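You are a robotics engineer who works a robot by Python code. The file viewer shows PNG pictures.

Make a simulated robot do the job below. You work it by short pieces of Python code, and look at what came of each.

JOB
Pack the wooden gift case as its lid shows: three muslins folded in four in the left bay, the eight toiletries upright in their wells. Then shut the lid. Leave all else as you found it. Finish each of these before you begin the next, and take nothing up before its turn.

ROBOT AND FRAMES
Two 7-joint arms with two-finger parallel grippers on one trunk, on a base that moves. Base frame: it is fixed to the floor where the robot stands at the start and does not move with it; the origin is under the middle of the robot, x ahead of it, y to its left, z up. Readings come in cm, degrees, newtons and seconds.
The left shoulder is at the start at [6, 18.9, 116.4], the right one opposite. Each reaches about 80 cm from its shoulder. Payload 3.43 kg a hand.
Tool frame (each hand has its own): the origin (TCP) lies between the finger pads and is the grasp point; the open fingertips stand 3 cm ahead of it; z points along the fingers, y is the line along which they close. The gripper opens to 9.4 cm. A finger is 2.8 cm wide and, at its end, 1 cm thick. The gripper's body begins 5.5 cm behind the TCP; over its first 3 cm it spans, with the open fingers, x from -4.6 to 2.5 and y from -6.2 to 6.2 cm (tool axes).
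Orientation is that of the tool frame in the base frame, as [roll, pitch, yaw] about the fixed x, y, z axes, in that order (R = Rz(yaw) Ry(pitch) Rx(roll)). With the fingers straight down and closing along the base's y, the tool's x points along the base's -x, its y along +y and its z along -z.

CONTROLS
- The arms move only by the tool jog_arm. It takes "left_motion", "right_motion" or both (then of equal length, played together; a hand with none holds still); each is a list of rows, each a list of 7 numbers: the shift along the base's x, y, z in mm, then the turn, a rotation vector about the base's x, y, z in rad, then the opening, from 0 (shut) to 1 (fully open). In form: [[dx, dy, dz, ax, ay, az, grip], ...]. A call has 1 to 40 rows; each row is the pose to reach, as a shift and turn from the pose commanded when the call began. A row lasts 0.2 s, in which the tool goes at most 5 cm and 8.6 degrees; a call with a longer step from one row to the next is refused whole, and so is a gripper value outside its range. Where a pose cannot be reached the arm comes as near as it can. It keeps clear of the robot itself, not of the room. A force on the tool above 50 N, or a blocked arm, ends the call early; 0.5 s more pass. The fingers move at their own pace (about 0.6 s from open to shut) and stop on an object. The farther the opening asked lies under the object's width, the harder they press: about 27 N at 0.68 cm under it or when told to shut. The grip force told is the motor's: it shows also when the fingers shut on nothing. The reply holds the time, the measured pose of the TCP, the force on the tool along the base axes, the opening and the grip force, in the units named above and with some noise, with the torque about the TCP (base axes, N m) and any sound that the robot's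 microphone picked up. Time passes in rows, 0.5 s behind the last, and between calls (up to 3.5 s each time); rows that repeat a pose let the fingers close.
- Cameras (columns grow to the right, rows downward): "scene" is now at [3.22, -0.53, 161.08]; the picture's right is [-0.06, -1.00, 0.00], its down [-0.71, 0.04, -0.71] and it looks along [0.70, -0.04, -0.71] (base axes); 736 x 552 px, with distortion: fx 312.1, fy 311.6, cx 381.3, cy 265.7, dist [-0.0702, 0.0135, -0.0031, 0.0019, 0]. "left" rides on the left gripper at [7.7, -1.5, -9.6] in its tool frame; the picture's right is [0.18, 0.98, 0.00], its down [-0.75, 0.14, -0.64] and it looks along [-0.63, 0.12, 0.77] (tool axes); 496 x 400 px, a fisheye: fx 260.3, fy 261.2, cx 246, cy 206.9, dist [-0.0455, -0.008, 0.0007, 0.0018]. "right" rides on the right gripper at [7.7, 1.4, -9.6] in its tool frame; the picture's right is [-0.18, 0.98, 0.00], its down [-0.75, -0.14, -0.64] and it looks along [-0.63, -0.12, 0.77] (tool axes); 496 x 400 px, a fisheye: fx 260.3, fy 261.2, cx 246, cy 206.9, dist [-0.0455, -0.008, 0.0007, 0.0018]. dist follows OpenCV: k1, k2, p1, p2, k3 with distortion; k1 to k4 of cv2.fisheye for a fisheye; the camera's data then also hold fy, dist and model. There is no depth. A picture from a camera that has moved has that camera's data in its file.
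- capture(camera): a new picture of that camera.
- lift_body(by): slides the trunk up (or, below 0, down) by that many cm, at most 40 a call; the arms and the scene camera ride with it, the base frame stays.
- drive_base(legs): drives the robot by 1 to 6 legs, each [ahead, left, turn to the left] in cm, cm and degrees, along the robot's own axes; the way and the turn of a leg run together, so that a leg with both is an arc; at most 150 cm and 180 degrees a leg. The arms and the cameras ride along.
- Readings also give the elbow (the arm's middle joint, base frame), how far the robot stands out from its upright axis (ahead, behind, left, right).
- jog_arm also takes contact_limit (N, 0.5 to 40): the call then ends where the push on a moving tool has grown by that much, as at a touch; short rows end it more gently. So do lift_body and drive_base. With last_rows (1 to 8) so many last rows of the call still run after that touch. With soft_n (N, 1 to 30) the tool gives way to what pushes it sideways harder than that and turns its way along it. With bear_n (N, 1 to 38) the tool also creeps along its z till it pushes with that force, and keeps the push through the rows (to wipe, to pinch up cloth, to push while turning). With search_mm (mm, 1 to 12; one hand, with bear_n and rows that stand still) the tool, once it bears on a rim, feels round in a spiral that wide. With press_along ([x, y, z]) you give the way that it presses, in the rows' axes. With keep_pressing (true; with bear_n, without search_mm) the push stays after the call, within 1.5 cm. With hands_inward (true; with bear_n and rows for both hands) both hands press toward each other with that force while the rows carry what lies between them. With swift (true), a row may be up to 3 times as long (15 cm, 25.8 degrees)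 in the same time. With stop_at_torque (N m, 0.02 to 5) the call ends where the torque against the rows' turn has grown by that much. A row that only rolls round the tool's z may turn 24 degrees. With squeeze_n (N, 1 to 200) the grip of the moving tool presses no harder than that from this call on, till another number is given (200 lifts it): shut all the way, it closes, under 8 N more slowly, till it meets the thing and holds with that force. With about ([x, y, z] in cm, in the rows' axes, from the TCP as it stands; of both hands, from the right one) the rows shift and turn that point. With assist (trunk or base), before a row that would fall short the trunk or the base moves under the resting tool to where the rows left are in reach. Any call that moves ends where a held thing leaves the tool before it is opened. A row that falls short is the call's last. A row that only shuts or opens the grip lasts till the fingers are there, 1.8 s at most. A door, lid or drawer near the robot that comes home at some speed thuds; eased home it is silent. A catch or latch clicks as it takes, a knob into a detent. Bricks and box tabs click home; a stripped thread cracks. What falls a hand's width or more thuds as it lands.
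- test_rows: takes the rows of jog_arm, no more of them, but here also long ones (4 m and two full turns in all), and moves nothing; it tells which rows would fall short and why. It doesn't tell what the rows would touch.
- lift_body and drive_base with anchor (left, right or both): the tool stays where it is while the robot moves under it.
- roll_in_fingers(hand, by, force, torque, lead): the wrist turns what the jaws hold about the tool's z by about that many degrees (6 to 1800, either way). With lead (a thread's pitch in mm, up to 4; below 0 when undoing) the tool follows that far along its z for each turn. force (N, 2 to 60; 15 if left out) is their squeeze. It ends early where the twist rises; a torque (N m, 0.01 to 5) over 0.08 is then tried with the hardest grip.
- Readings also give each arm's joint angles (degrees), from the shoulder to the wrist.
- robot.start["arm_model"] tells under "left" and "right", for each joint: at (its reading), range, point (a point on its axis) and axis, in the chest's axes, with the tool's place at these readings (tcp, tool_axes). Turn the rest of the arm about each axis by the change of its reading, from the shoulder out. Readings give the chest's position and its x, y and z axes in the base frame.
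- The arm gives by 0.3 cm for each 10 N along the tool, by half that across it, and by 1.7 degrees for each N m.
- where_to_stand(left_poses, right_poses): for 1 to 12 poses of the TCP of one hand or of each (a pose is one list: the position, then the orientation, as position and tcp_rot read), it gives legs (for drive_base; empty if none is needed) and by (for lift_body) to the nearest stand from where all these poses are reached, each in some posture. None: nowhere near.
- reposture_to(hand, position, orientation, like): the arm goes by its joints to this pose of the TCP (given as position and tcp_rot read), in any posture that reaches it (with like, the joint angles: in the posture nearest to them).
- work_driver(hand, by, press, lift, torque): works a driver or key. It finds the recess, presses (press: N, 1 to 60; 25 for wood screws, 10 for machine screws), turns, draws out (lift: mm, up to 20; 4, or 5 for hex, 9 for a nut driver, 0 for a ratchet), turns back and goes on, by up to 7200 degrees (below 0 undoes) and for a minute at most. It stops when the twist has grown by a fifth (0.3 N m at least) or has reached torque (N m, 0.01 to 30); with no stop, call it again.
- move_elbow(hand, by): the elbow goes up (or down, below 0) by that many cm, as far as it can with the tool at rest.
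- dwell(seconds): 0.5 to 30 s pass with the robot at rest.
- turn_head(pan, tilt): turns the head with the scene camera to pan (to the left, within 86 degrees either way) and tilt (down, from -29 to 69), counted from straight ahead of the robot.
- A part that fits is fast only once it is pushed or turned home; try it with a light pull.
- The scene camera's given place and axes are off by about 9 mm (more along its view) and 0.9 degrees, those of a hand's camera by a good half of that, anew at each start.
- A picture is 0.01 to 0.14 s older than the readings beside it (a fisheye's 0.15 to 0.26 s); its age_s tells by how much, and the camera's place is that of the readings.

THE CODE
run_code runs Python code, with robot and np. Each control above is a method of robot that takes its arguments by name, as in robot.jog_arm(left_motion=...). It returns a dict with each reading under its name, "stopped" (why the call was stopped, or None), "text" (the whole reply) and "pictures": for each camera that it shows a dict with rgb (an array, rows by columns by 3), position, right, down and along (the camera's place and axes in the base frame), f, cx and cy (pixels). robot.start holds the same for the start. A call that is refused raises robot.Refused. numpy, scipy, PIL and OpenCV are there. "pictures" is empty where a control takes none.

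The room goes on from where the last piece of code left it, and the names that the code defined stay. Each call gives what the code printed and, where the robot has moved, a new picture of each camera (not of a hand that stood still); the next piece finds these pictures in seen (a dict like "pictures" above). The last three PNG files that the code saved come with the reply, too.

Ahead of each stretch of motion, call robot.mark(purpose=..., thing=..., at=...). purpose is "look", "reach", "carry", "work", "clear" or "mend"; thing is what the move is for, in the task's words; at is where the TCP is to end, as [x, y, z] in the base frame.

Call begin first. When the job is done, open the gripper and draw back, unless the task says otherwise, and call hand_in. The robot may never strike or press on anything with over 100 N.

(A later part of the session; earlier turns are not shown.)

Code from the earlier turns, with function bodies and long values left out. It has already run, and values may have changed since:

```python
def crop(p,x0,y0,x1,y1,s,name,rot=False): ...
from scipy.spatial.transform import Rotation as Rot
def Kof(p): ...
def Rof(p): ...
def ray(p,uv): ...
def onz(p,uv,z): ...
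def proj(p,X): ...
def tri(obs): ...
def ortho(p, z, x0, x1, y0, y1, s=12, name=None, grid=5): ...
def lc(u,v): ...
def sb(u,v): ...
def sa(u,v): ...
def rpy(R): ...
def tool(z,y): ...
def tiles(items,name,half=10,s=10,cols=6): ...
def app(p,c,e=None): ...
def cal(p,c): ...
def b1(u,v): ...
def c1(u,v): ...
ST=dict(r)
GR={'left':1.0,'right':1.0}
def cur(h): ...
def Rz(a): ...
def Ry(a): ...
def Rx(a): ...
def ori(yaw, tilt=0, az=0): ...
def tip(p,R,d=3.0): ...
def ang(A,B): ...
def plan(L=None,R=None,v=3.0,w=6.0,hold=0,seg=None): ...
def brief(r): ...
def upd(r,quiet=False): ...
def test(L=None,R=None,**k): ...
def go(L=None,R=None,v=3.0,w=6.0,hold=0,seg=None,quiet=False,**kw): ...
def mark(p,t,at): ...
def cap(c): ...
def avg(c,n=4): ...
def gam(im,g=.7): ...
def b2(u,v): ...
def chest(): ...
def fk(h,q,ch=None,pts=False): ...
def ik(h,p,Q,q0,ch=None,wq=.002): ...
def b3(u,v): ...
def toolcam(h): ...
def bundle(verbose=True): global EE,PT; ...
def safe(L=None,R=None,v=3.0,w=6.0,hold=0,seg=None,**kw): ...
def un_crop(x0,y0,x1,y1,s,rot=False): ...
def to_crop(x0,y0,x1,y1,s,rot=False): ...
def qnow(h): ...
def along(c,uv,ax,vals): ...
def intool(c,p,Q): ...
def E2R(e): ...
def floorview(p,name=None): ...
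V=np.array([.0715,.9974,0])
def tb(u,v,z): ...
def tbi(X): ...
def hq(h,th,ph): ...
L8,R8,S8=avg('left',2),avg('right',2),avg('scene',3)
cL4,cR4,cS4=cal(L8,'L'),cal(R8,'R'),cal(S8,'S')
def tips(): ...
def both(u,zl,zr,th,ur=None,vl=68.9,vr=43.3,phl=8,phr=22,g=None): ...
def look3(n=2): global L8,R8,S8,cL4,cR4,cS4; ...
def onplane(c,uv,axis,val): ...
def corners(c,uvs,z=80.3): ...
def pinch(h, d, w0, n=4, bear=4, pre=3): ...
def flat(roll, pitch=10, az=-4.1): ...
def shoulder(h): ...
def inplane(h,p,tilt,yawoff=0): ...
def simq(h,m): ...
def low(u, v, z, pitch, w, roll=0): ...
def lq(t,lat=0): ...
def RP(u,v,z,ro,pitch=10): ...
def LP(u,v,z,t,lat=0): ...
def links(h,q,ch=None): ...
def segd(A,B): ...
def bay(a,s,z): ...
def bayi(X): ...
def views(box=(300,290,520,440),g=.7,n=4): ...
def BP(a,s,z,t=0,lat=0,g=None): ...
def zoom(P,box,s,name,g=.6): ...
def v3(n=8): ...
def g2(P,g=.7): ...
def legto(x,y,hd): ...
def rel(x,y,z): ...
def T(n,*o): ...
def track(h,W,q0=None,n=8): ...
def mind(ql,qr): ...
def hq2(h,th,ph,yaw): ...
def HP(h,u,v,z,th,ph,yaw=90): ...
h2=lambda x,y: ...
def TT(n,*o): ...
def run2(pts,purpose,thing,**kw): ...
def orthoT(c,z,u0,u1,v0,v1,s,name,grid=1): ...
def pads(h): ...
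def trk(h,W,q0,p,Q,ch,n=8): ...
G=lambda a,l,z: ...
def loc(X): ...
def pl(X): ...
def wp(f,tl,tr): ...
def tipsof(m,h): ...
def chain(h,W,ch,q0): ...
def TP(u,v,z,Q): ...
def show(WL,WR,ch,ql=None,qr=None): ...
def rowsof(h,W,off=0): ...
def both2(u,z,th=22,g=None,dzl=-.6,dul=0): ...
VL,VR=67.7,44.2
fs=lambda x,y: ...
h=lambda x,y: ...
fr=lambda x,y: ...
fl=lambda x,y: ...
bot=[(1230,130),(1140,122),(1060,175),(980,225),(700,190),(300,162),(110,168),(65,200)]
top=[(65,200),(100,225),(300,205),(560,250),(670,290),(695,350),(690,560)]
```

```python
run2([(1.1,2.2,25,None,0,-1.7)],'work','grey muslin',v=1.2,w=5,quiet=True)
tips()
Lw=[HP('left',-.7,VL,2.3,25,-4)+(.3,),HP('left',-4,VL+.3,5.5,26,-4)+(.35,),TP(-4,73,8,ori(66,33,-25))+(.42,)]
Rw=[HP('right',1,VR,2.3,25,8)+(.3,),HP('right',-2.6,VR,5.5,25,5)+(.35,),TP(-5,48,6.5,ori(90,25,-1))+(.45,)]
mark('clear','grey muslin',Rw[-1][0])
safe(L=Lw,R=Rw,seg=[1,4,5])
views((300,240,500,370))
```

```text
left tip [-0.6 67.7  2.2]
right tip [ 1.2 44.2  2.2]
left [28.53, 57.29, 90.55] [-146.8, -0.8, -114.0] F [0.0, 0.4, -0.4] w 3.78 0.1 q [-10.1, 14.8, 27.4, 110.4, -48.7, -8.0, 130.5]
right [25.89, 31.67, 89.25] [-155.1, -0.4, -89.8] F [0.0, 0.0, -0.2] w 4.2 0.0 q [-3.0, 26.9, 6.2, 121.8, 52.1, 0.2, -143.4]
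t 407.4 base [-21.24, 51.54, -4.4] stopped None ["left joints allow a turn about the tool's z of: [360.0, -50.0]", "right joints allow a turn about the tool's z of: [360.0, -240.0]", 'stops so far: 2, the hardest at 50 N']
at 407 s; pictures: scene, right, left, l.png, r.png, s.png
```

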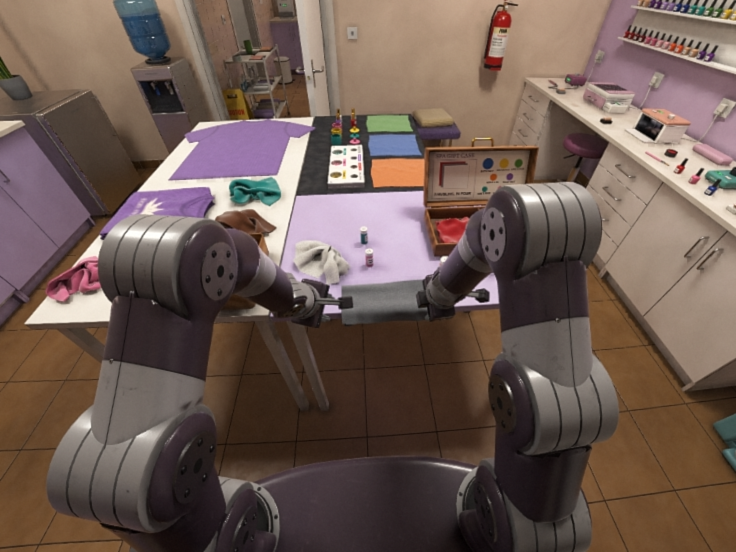

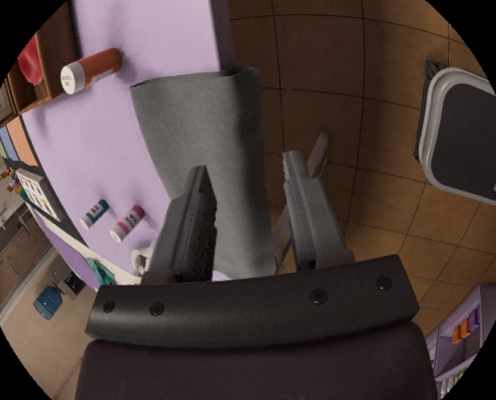

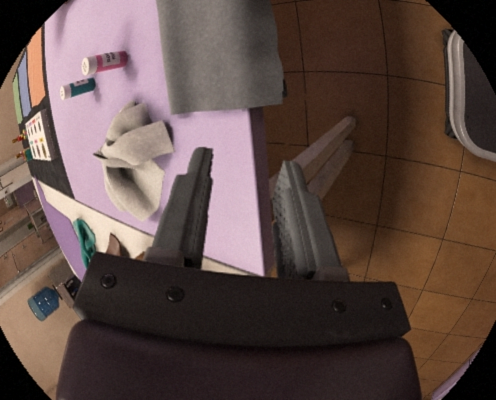

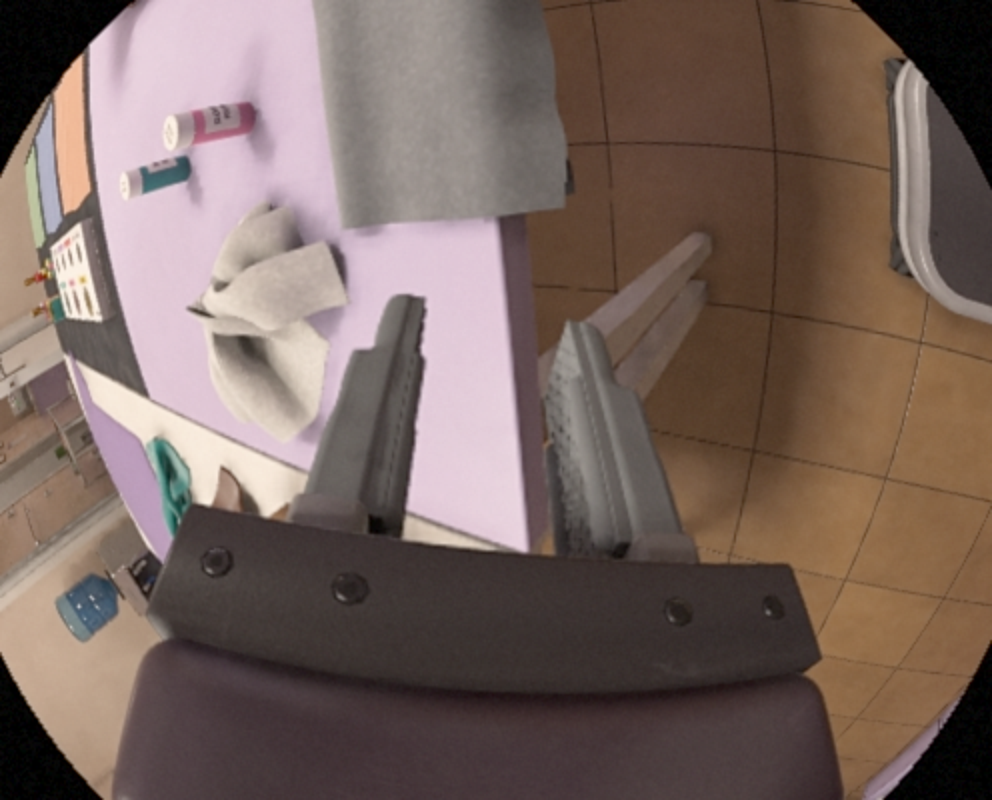

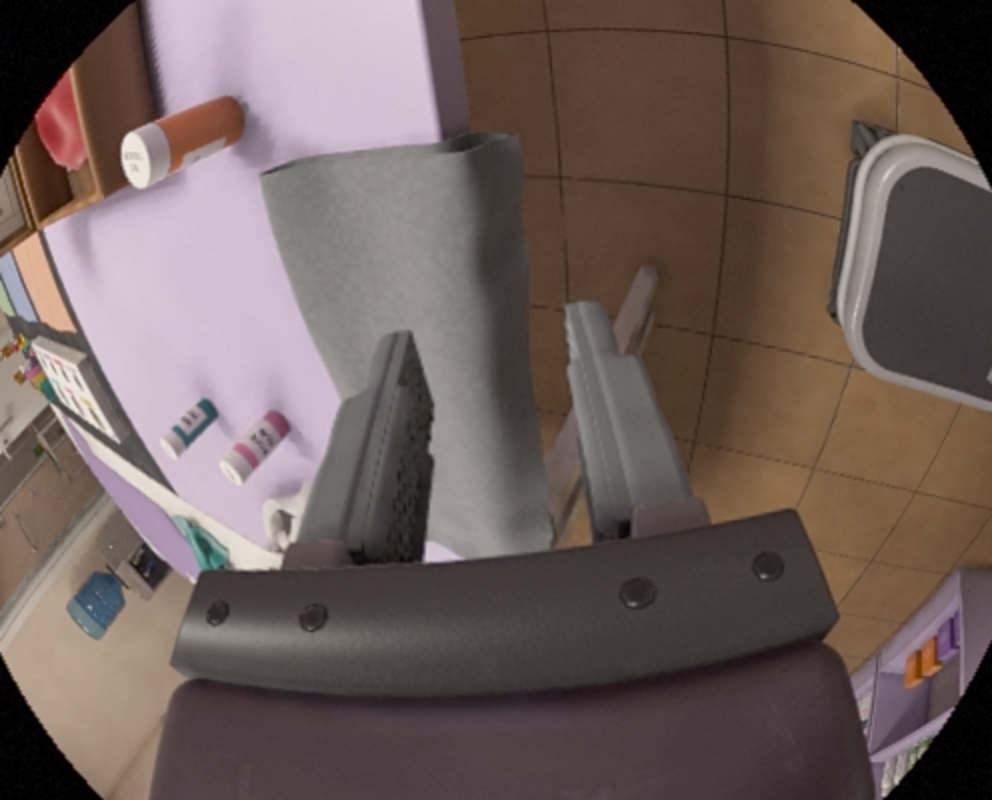

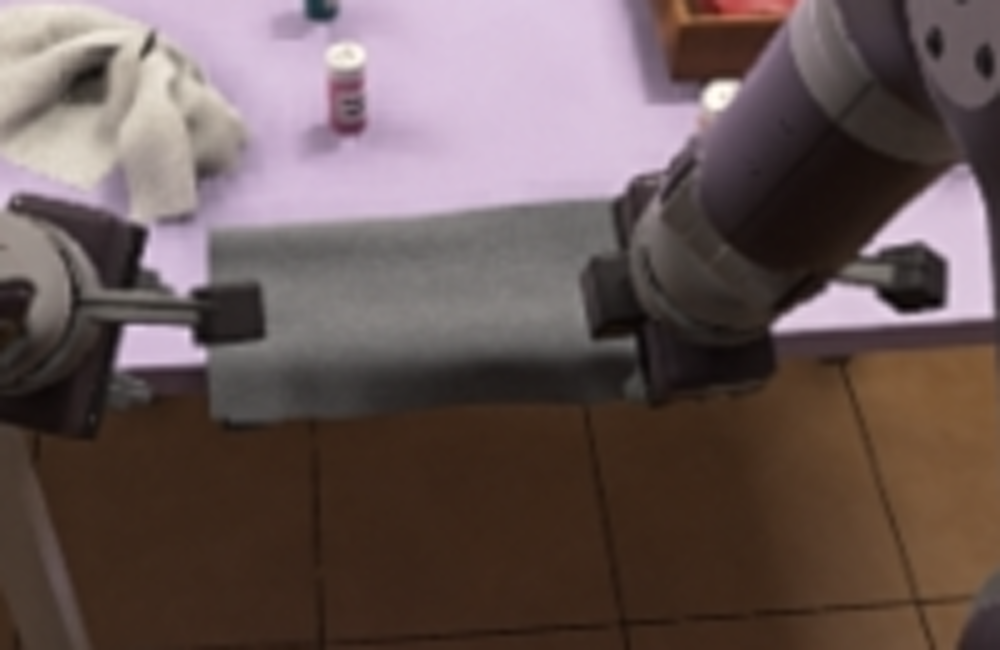

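```python
look3(10);zoom(R8,(200,50,300,290),5,'r.png',.55);zoom(L8,(150,0,310,130),7,'l.png',.55);zoom(S8,(335,275,435,330),12,'s.png',.45)
print(tbi(cR4['position']),tbi(cL4['position']))
```

```text
[-11.1  39.6  17.2] [-12.1  67.8  19.4]
at 407 s; pictures: r.png, l.png, s.png
```

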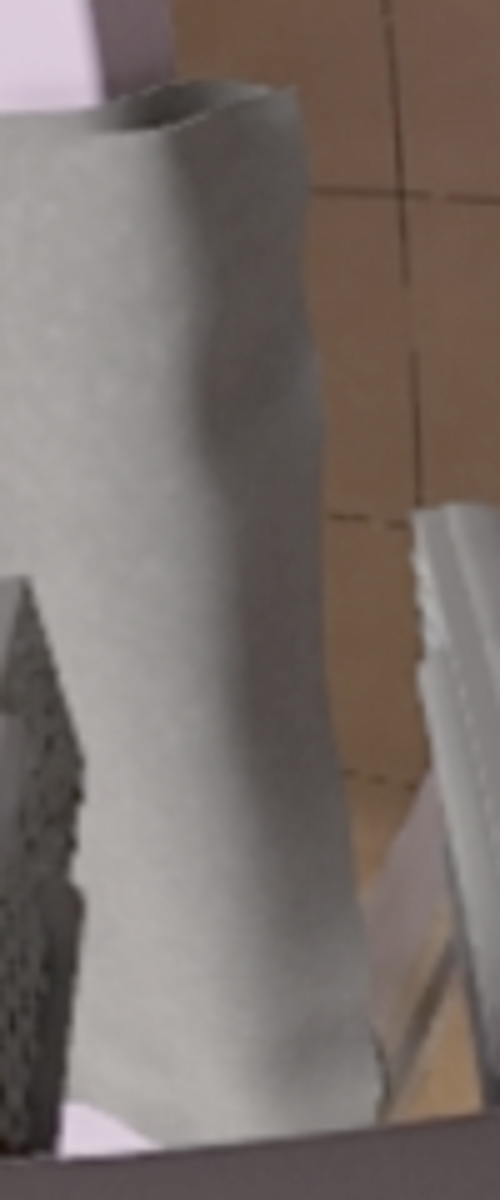

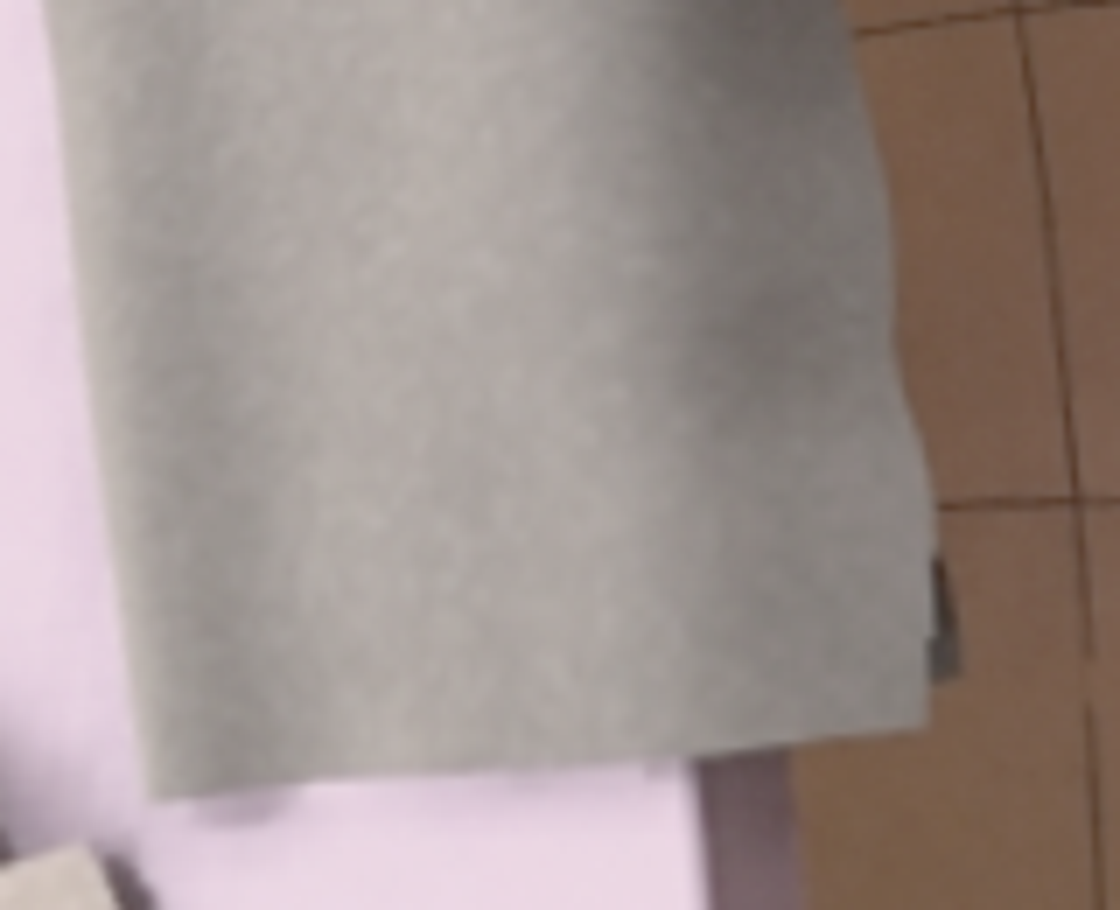

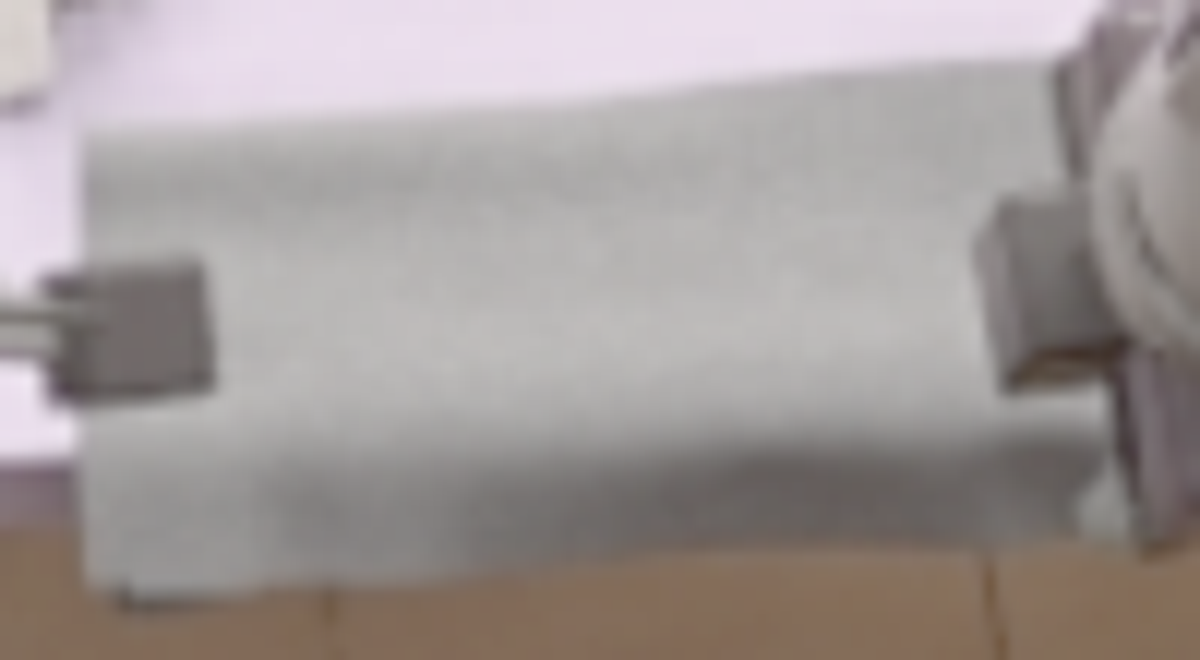

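```python
fr=lambda x,y:(200+(x+.5)/5-.5,50+(y+.5)/5-.5);fl=lambda x,y:(150+(x+.5)/7-.5,(y+.5)/7-.5);fs=lambda x,y:(335+(x+.5)/12-.5,275+(y+.5)/12-.5)
TT('top corner',(cL4,fl(928,722)),(cS4,fs(88,590)))
TT('bot corner',(cL4,fl(962,678)),(cS4,fs(118,608)))
TT('bot corner',(cL4,fl(962,678)),(cR4,fr(387,1095)))
TT('R corner',(cR4,fr(297,88)),(cS4,fs(1140,545)))
print('edge L',tbi(onz(cL4,fl(697,765),80)),'edge R',tbi(onz(cR4,fr(98,100),80)),'spine L',tbi(onz(cL4,fl(150,800),81.2)),'spine R',tbi(onz(cR4,(130.5,88),80.6)))
print([tbi(onz(cL4,fl(*a),80.6)) for a in ((350,778),(697,757))])
for a in ((892,300),(865,60)): print([tbi(onz(cL4,fl(*a),z)) for z in (79,78,77)])
for a in ((360,900),(335,700),(320,400)): print([tbi(onz(cR4,fr(*a),z)) for z in (79,78,77)])
```

```text
top corner [-1.2 70.4 -3.8] 0.1
bot corner [-1.9 69.8 -3.7] 0.3
bot corner [-2.9 69.6 -2.1] 3.6
R corner [-0.2 44.7 -7.1] 5.3
edge L [ 0.2 70.5  0. ] edge R [-0.5 43.   0. ] spine L [ 9.1 70.3  1.2] spine R [ 9.6 43.6  0.6]
[array([ 5.5, 70.4,  0.6]), array([-0.2, 70.3,  0.6])]
[array([-2.6, 64.7, -1. ]), array([-2.1, 64.5, -2. ]), array([-1.7, 64.4, -3. ])]
[array([-2.6, 61.3, -1. ]), array([-2.2, 61. , -2. ]), array([-1.7, 60.7, -3. ])]
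[array([-3.2, 60.4, -1. ]), array([-2.8, 61.5, -2. ]), array([-2.4, 62.7, -3. ])]
[array([-3. , 54.9, -1. ]), array([-2.6, 55.7, -2. ]), array([-2.1, 56.6, -3. ])]
[array([-3.2, 48.6, -1. ]), array([-2.8, 49. , -2. ]), array([-2.4, 49.5, -3. ])]
at 407 s; pictures: none, as the robot has not moved
```

```python
def FR(tilt,az): return ori(az+90,tilt,az)
Qs=Rot.from_rotvec(V*np.radians(15)).as_matrix()@ori(-4+22,53,-72)
Rw=[TP(-7,52,5,FR(40,6))+(.5,),TP(-8,59,2,FR(72,10))+(.55,),TP(-6.5,63,-1.7,FR(104,7))+(.58,)]
Lw=[TP(-3.5,74.5,8.5,ori(52,38,-38))+(.45,),TP(-3,76,9,ori(35,45,-55))+(.45,),TP(-2.5,76.5,9,Qs)+(.45,)]
m=plan(L=Lw,R=Rw,v=2.5,w=6.5)
sl=simq('left',m);sr=simq('right',m)
for a,b in list(zip(sl,sr))[::2]: print(a,b,mind(a[0],b[0])[0])
print(robot.test_rows(**m)['text'])
```

```text
([-9.0, 16.0, 26.0, 111.0, -52.0, -10.0, 131.0], 0.0) ([-4.0, 12.0, 33.0, 108.0, 53.0, 1.0, -144.0], 0.0) 26.5
([-2.0, 19.0, 23.0, 113.0, -66.0, -20.0, 130.0], 0.0) ([-7.0, 12.0, 36.0, 118.0, -3.0, -24.0, -89.0], 0.0) 27.4
([3.0, 21.0, 21.0, 113.0, -76.0, -27.0, 130.0], 0.0) ([-13.0, 14.0, 46.0, 118.0, 1.0, -49.0, -90.0], 0.0) 27.0
([7.0, 24.0, 20.0, 111.0, -84.0, -34.0, 128.0], 0.0) ([-19.0, 21.0, 56.0, 112.0, 6.0, -73.0, -89.0], 0.0) 27.3
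([10.0, 28.0, 17.0, 108.0, -95.0, -40.0, 133.0], 0.0) ([-25.0, 32.0, 63.0, 100.0, 11.0, -92.0, -87.0], 0.0) 27.7
([12.0, 35.0, 13.0, 101.0, -109.0, -49.0, 143.0], 0.0) ([-31.0, 46.0, 65.0, 84.0, 19.0, -104.0, -85.0], 0.0) 28.1
([14.0, 41.0, 9.0, 94.0, -118.0, -58.0, 150.0], 0.0) ([-33.0, 62.0, 62.0, 68.0, 23.0, -113.0, -85.0], 0.0) 30.5
every row is in reach
at 407 s; pictures: scene
```

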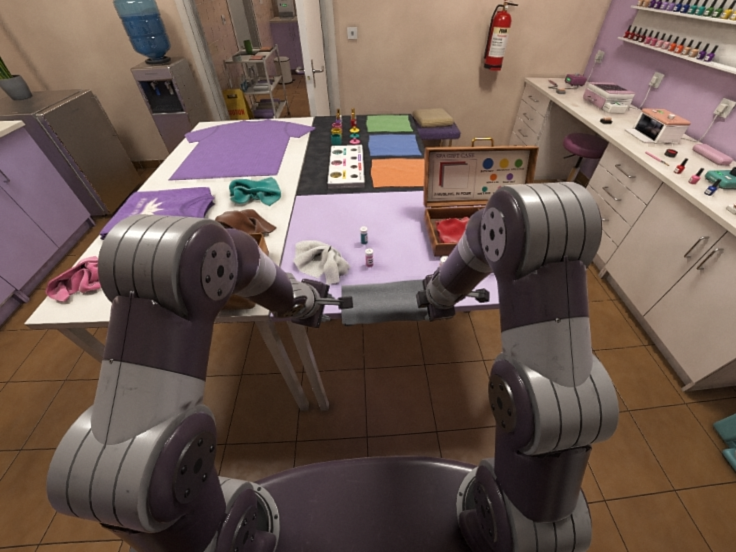

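```python
Rw[-1]=TP(-6.5,63,-1.7,FR(101,7))+(.58,)
mark('reach','grey muslin',Rw[-1][0])
safe(L=Lw,R=Rw,v=2.5,w=6.5)
views((300,240,500,370));print(ST['right_elbow'],tbi(cR4['position']))
```

```text
left [31.6, 62.02, 90.95] [-132.8, -14.1, -161.5] F [-0.3, 0.5, 0.0] w 4.08 0.0 q [13.5, 43.0, 6.8, 93.8, -119.7, -59.8, 152.1]
right [23.92, 46.3, 77.71] [-78.8, 0.3, -83.2] F [0.2, 0.0, -0.3] w 5.4 0.0 q [-33.7, 53.3, 80.7, 50.4, 23.3, -105.3, -87.9]
t 412.0 base [-21.24, 51.54, -4.4] stopped None ["left joints allow a turn about the tool's z of: [330.0, -20.0]", "right joints allow a turn about the tool's z of: [260.0, -80.0]", 'stops so far: 2, the hardest at 50 N']
[2.59, 43.19, 101.0] [-16.7  52.8  -5.7]
at 412 s; pictures: scene, right, left, l.png, r.png, s.png
```

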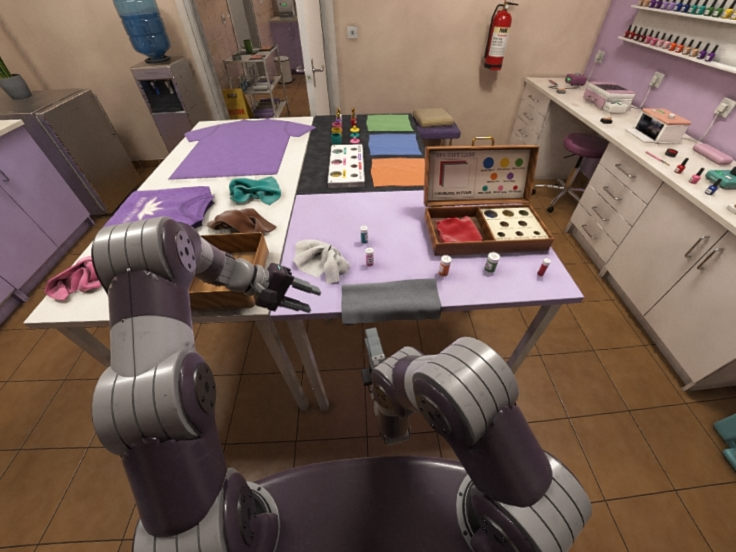

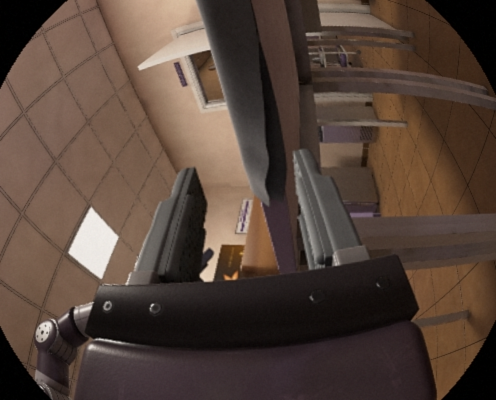

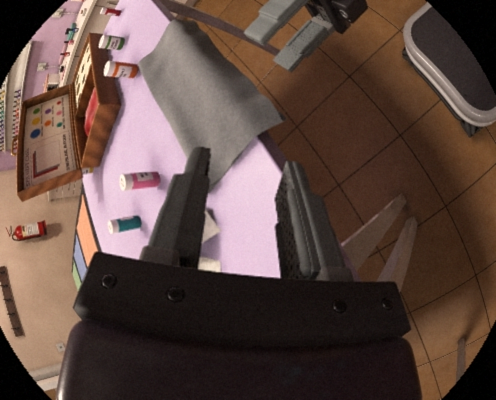

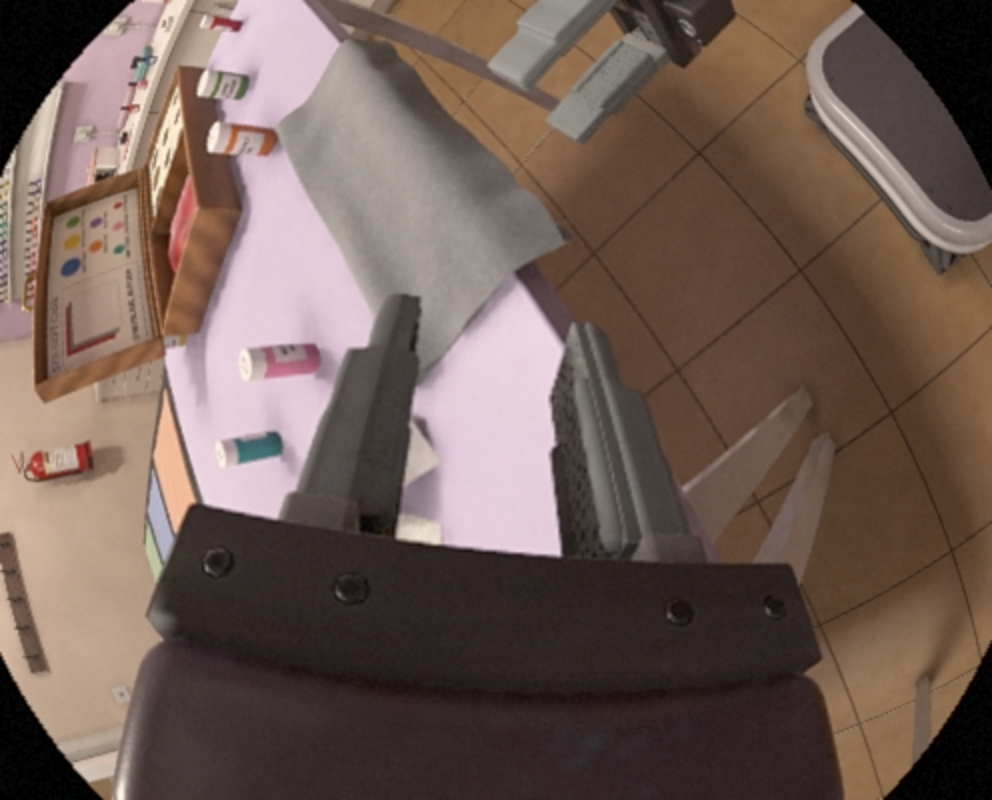

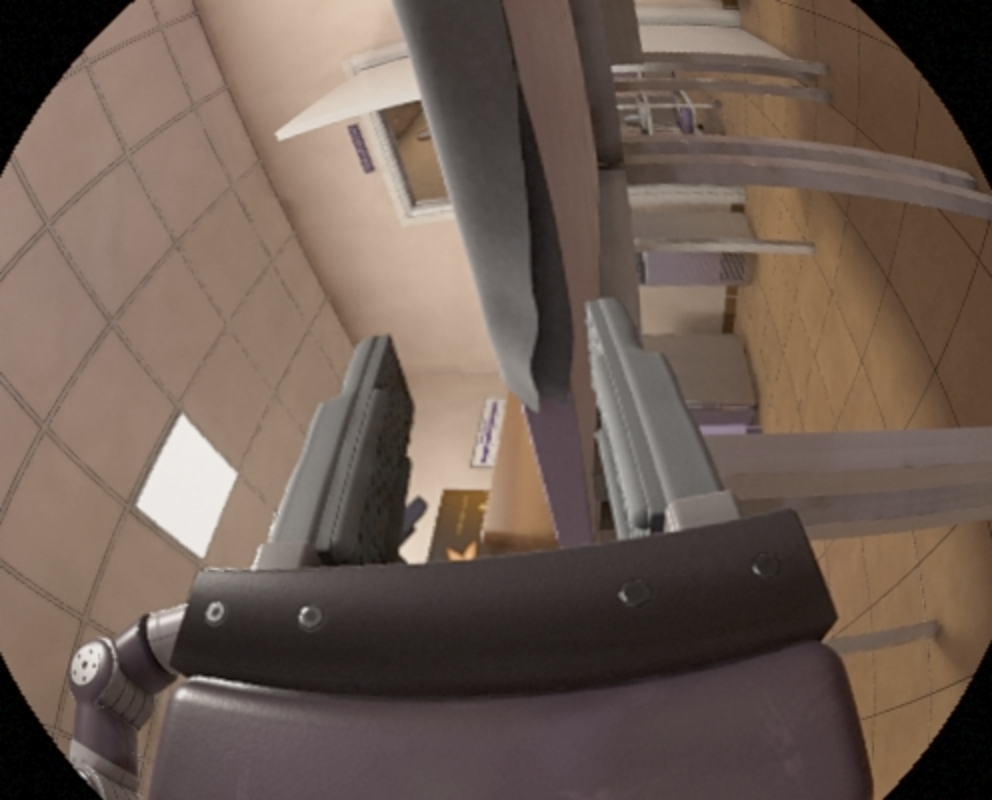

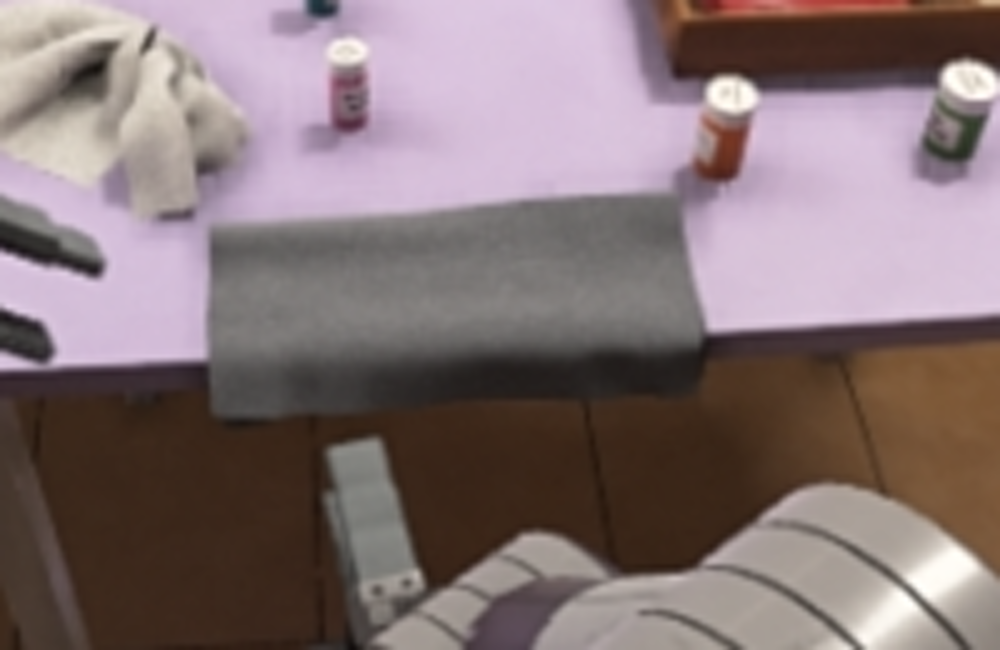

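```python
look3(10);zoom(R8,(200,0,320,280),5,'r.png',.5);zoom(L8,(200,50,310,160),9,'l.png',.55)
TT('top corner',(cR4,h(538,410)),(cL4,h(565,244)))
TT('bot corner',(cR4,h(570,398)),(cL4,h(571,237)))
for a in ((527,410),(560,547)): print('top edge',tbi(onz(cR4,h(*a),80)))
for a in ((574,410),(592,540)): print('bottom edge',onplane(cR4,h(*a),'u',-.3))
for a in ((572,340),(565,270),(553,200),(535,130)): print('hem',[onplane(cR4,h(*a),'u',u) for u in (-1,-2)])
for a in ((531,370),(538,320),(531,250),(524,160)): print('top',[onplane(cR4,h(*a),'u',u) for u in (-2,-3)])
```

```text
top corner [-2.4 70.4 -1.4] 2.0
bot corner [-2.3 69.6 -2.9] 2.4
top edge [ 0.6 74.3  0. ]
top edge [-0.2 90.5  0. ]
bottom edge [-0.3 73.3 -2.7]
bottom edge [-0.3 88.9 -2.6]
hem [array([-1. , 67.7, -3.3]), array([-2. , 66.8, -3.4])]
hem [array([-1. , 64.1, -3.4]), array([-2. , 63.4, -3.6])]
hem [array([-1. , 61.1, -3.5]), array([-2. , 60.6, -3.6])]
hem [array([-1. , 58.4, -3.3]), array([-2. , 58.1, -3.5])]
top [array([-2. , 68.4, -1.5]), array([-3. , 67.3, -1.8])]
top [array([-2. , 65.7, -2.3]), array([-3. , 64.8, -2.5])]
top [array([-2. , 62.4, -2.6]), array([-3. , 61.8, -2.8])]
top [array([-2., 59., -3.]), array([-3. , 58.6, -3.2])]
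at 412 s; pictures: r.png, l.png
```

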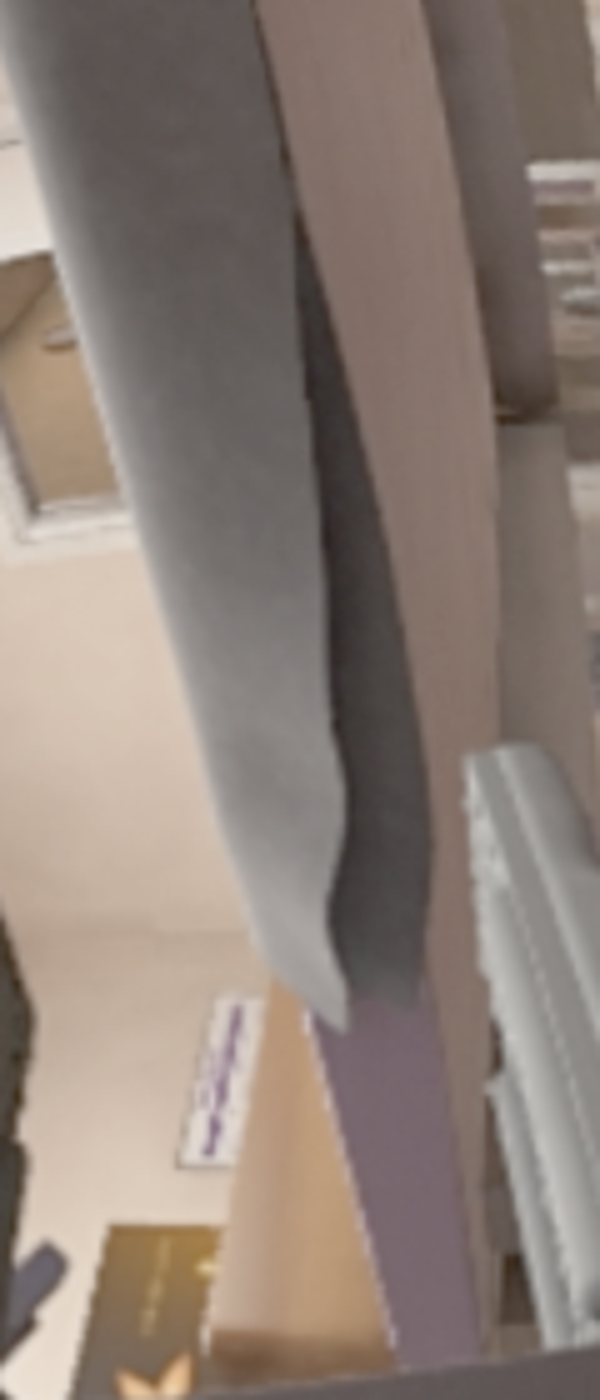

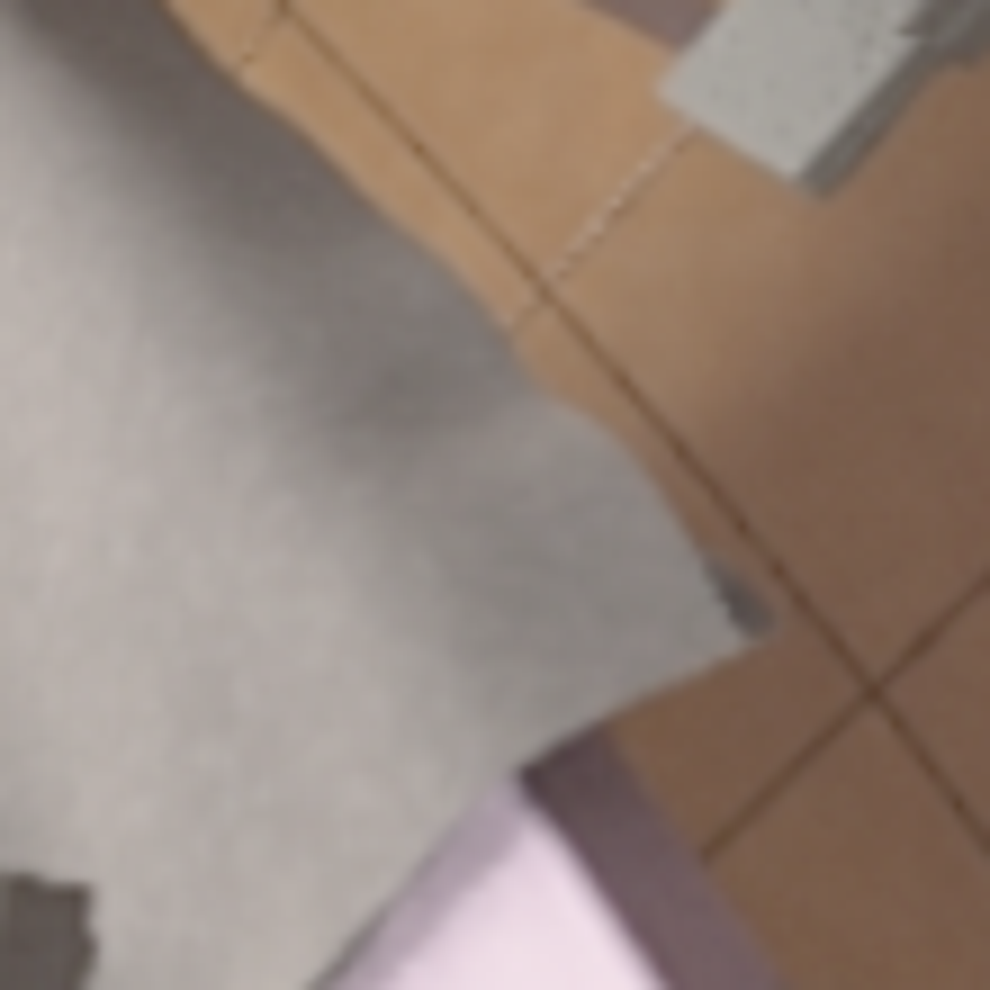

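```python
Qg=FR(101,2);dn=Qg[:,1]*np.sign(-Qg[2,1])
def LO(u,z,w,v=64.5): return (tip(tb(u,v,z)-dn*w/2,Qg),Qg,w/9.4)
W=[LO(-3,-4.5,6.4,64.2),LO(.9,-4.1,6.4),LO(.7,-3.15,6.4),LO(-1.1,-3.05,6.0),LO(-1.8,-2.2,5),LO(-1.15,-1.2,3.2),LO(-1.05,-.4,2.0)]
m=plan(R=W,seg=[3,3,2,2.5,2,2,2]);m['right_motion'].append(m['right_motion'][-1][:6]+[0])
t=robot.test_rows(**m)['text'];print(t)
if 'every row' in t:
    mark('reach','grey muslin',W[-1][0]);upd(robot.jog_arm(**m,contact_limit=8));GR['right']=0
    tips();look3(8);zoom(R8,(180,0,340,280),4,'r.png',.5);zoom(L8,(130,20,330,200),5,'l.png',.55)
```

```text
every row is in reach
left [31.6, 62.03, 90.96] [-132.8, -14.1, -161.5] F [-0.3, 0.4, 0.1] w 4.08 0.0 q [13.5, 42.9, 6.8, 93.8, -119.7, -59.8, 152.0]
right [29.19, 47.74, 79.98] [-79.2, -0.3, -87.8] F [-0.1, 0.1, -0.3] w 0.24 26.5 q [-33.8, 51.5, 74.0, 49.7, 27.1, -96.6, -92.5]
t 418.1 base [-21.24, 51.54, -4.4] stopped None ["right joints allow a turn about the tool's z of: [270.0, -80.0]", 'stops so far: 2, the hardest at 50 N']
left tip [-2.4 76.4  9. ]
right tip [-1.3 64.5  0.5]
at 418 s; pictures: scene, right, r.png, l.png
```

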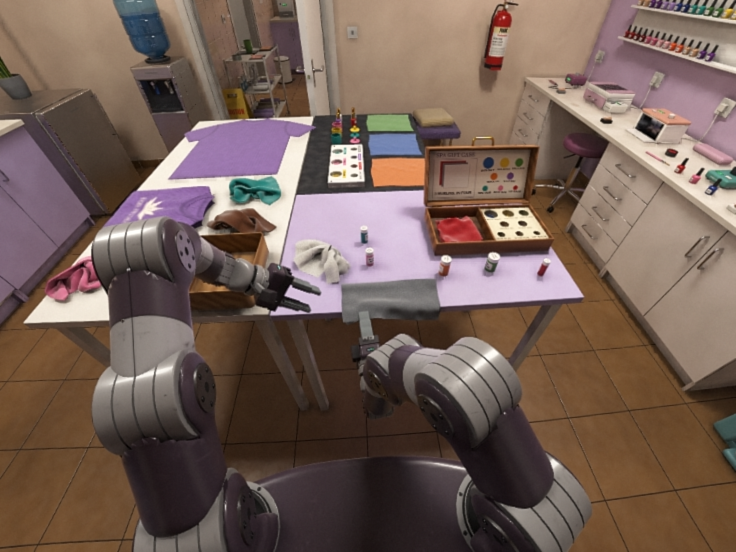

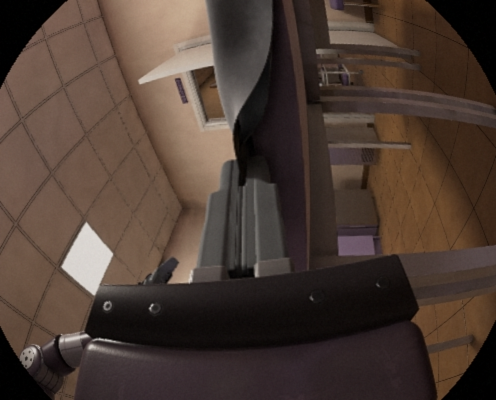

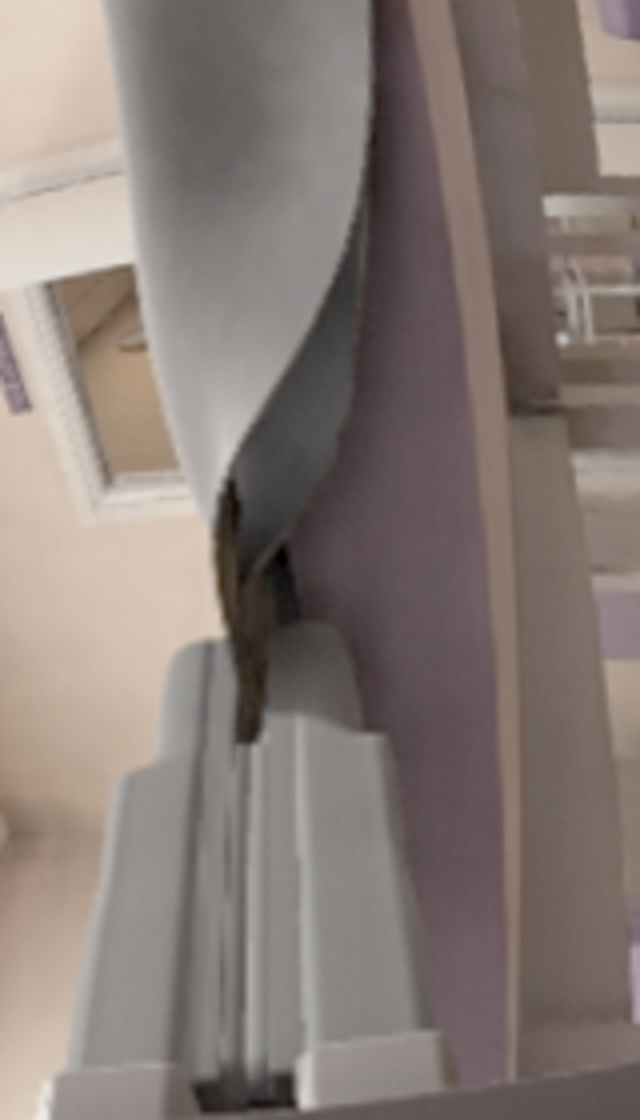

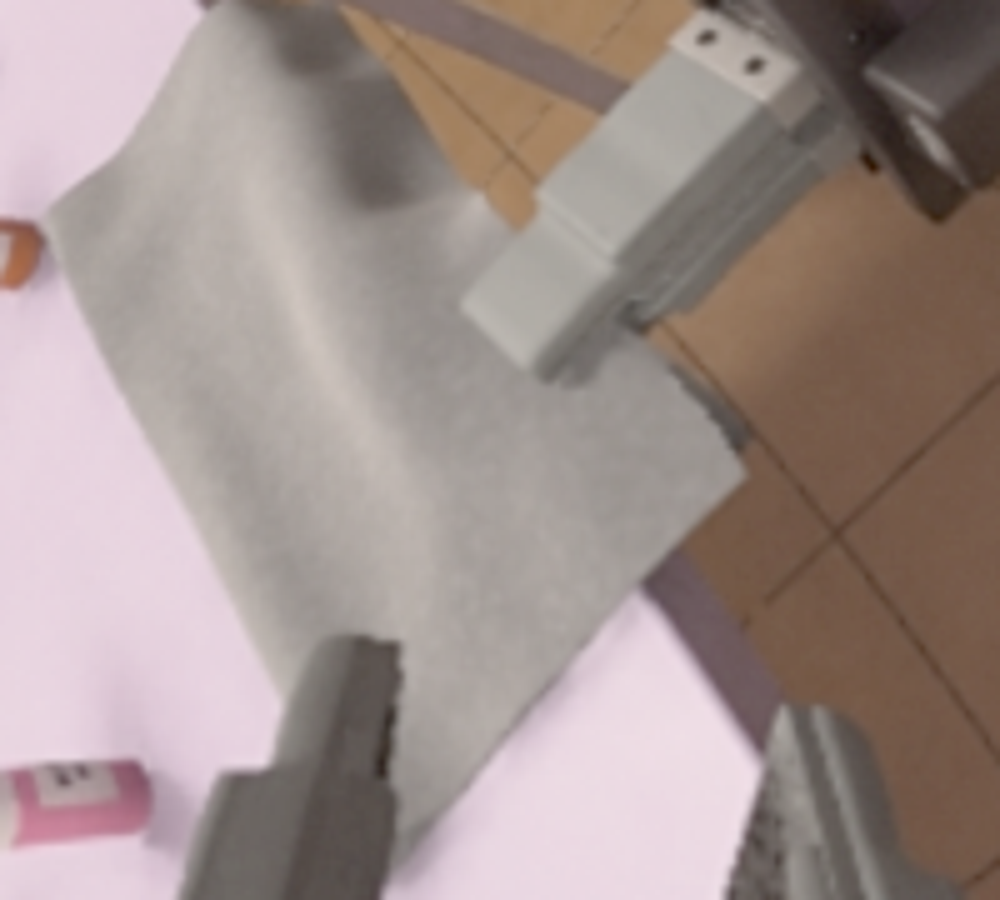

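```python
Rw=[TP(-3,64.5,2.2,FR(90,4))+(0,),TP(-5.3,64.3,5,FR(72,8))+(0,)]
Lw=[TP(-2.8,76,8.2,Qs)+(.45,),TP(-3.2,75,7.2,Qs)+(.45,)]
mark('work','grey muslin',Rw[-1][0])
safe(L=Lw,R=Rw,v=1.3,w=4)
tips();views((320,250,450,350))
```

```text
left [30.68, 60.69, 89.19] [-132.5, -13.7, -161.6] F [-0.1, 0.5, 0.2] w 4.08 0.0 q [12.0, 43.0, 8.8, 95.8, -116.2, -57.1, 147.8]
right [25.29, 47.53, 85.96] [-108.1, 0.1, -82.1] F [0.4, 0.2, -0.3] w 0.24 27.0 q [-33.2, 9.5, 74.7, 89.1, 22.2, -65.8, -92.5]
t 420.4 base [-21.24, 51.54, -4.4] stopped None ["left joints allow a turn about the tool's z of: [330.0, -20.0]", "right joints allow a turn about the tool's z of: [270.0, -80.0]", 'stops so far: 2, the hardest at 50 N']
left tip [-3.2 75.   7.2]
right tip [-5.3 64.3  5. ]
at 420 s; pictures: scene, right, left, l.png, r.png, s.png
```

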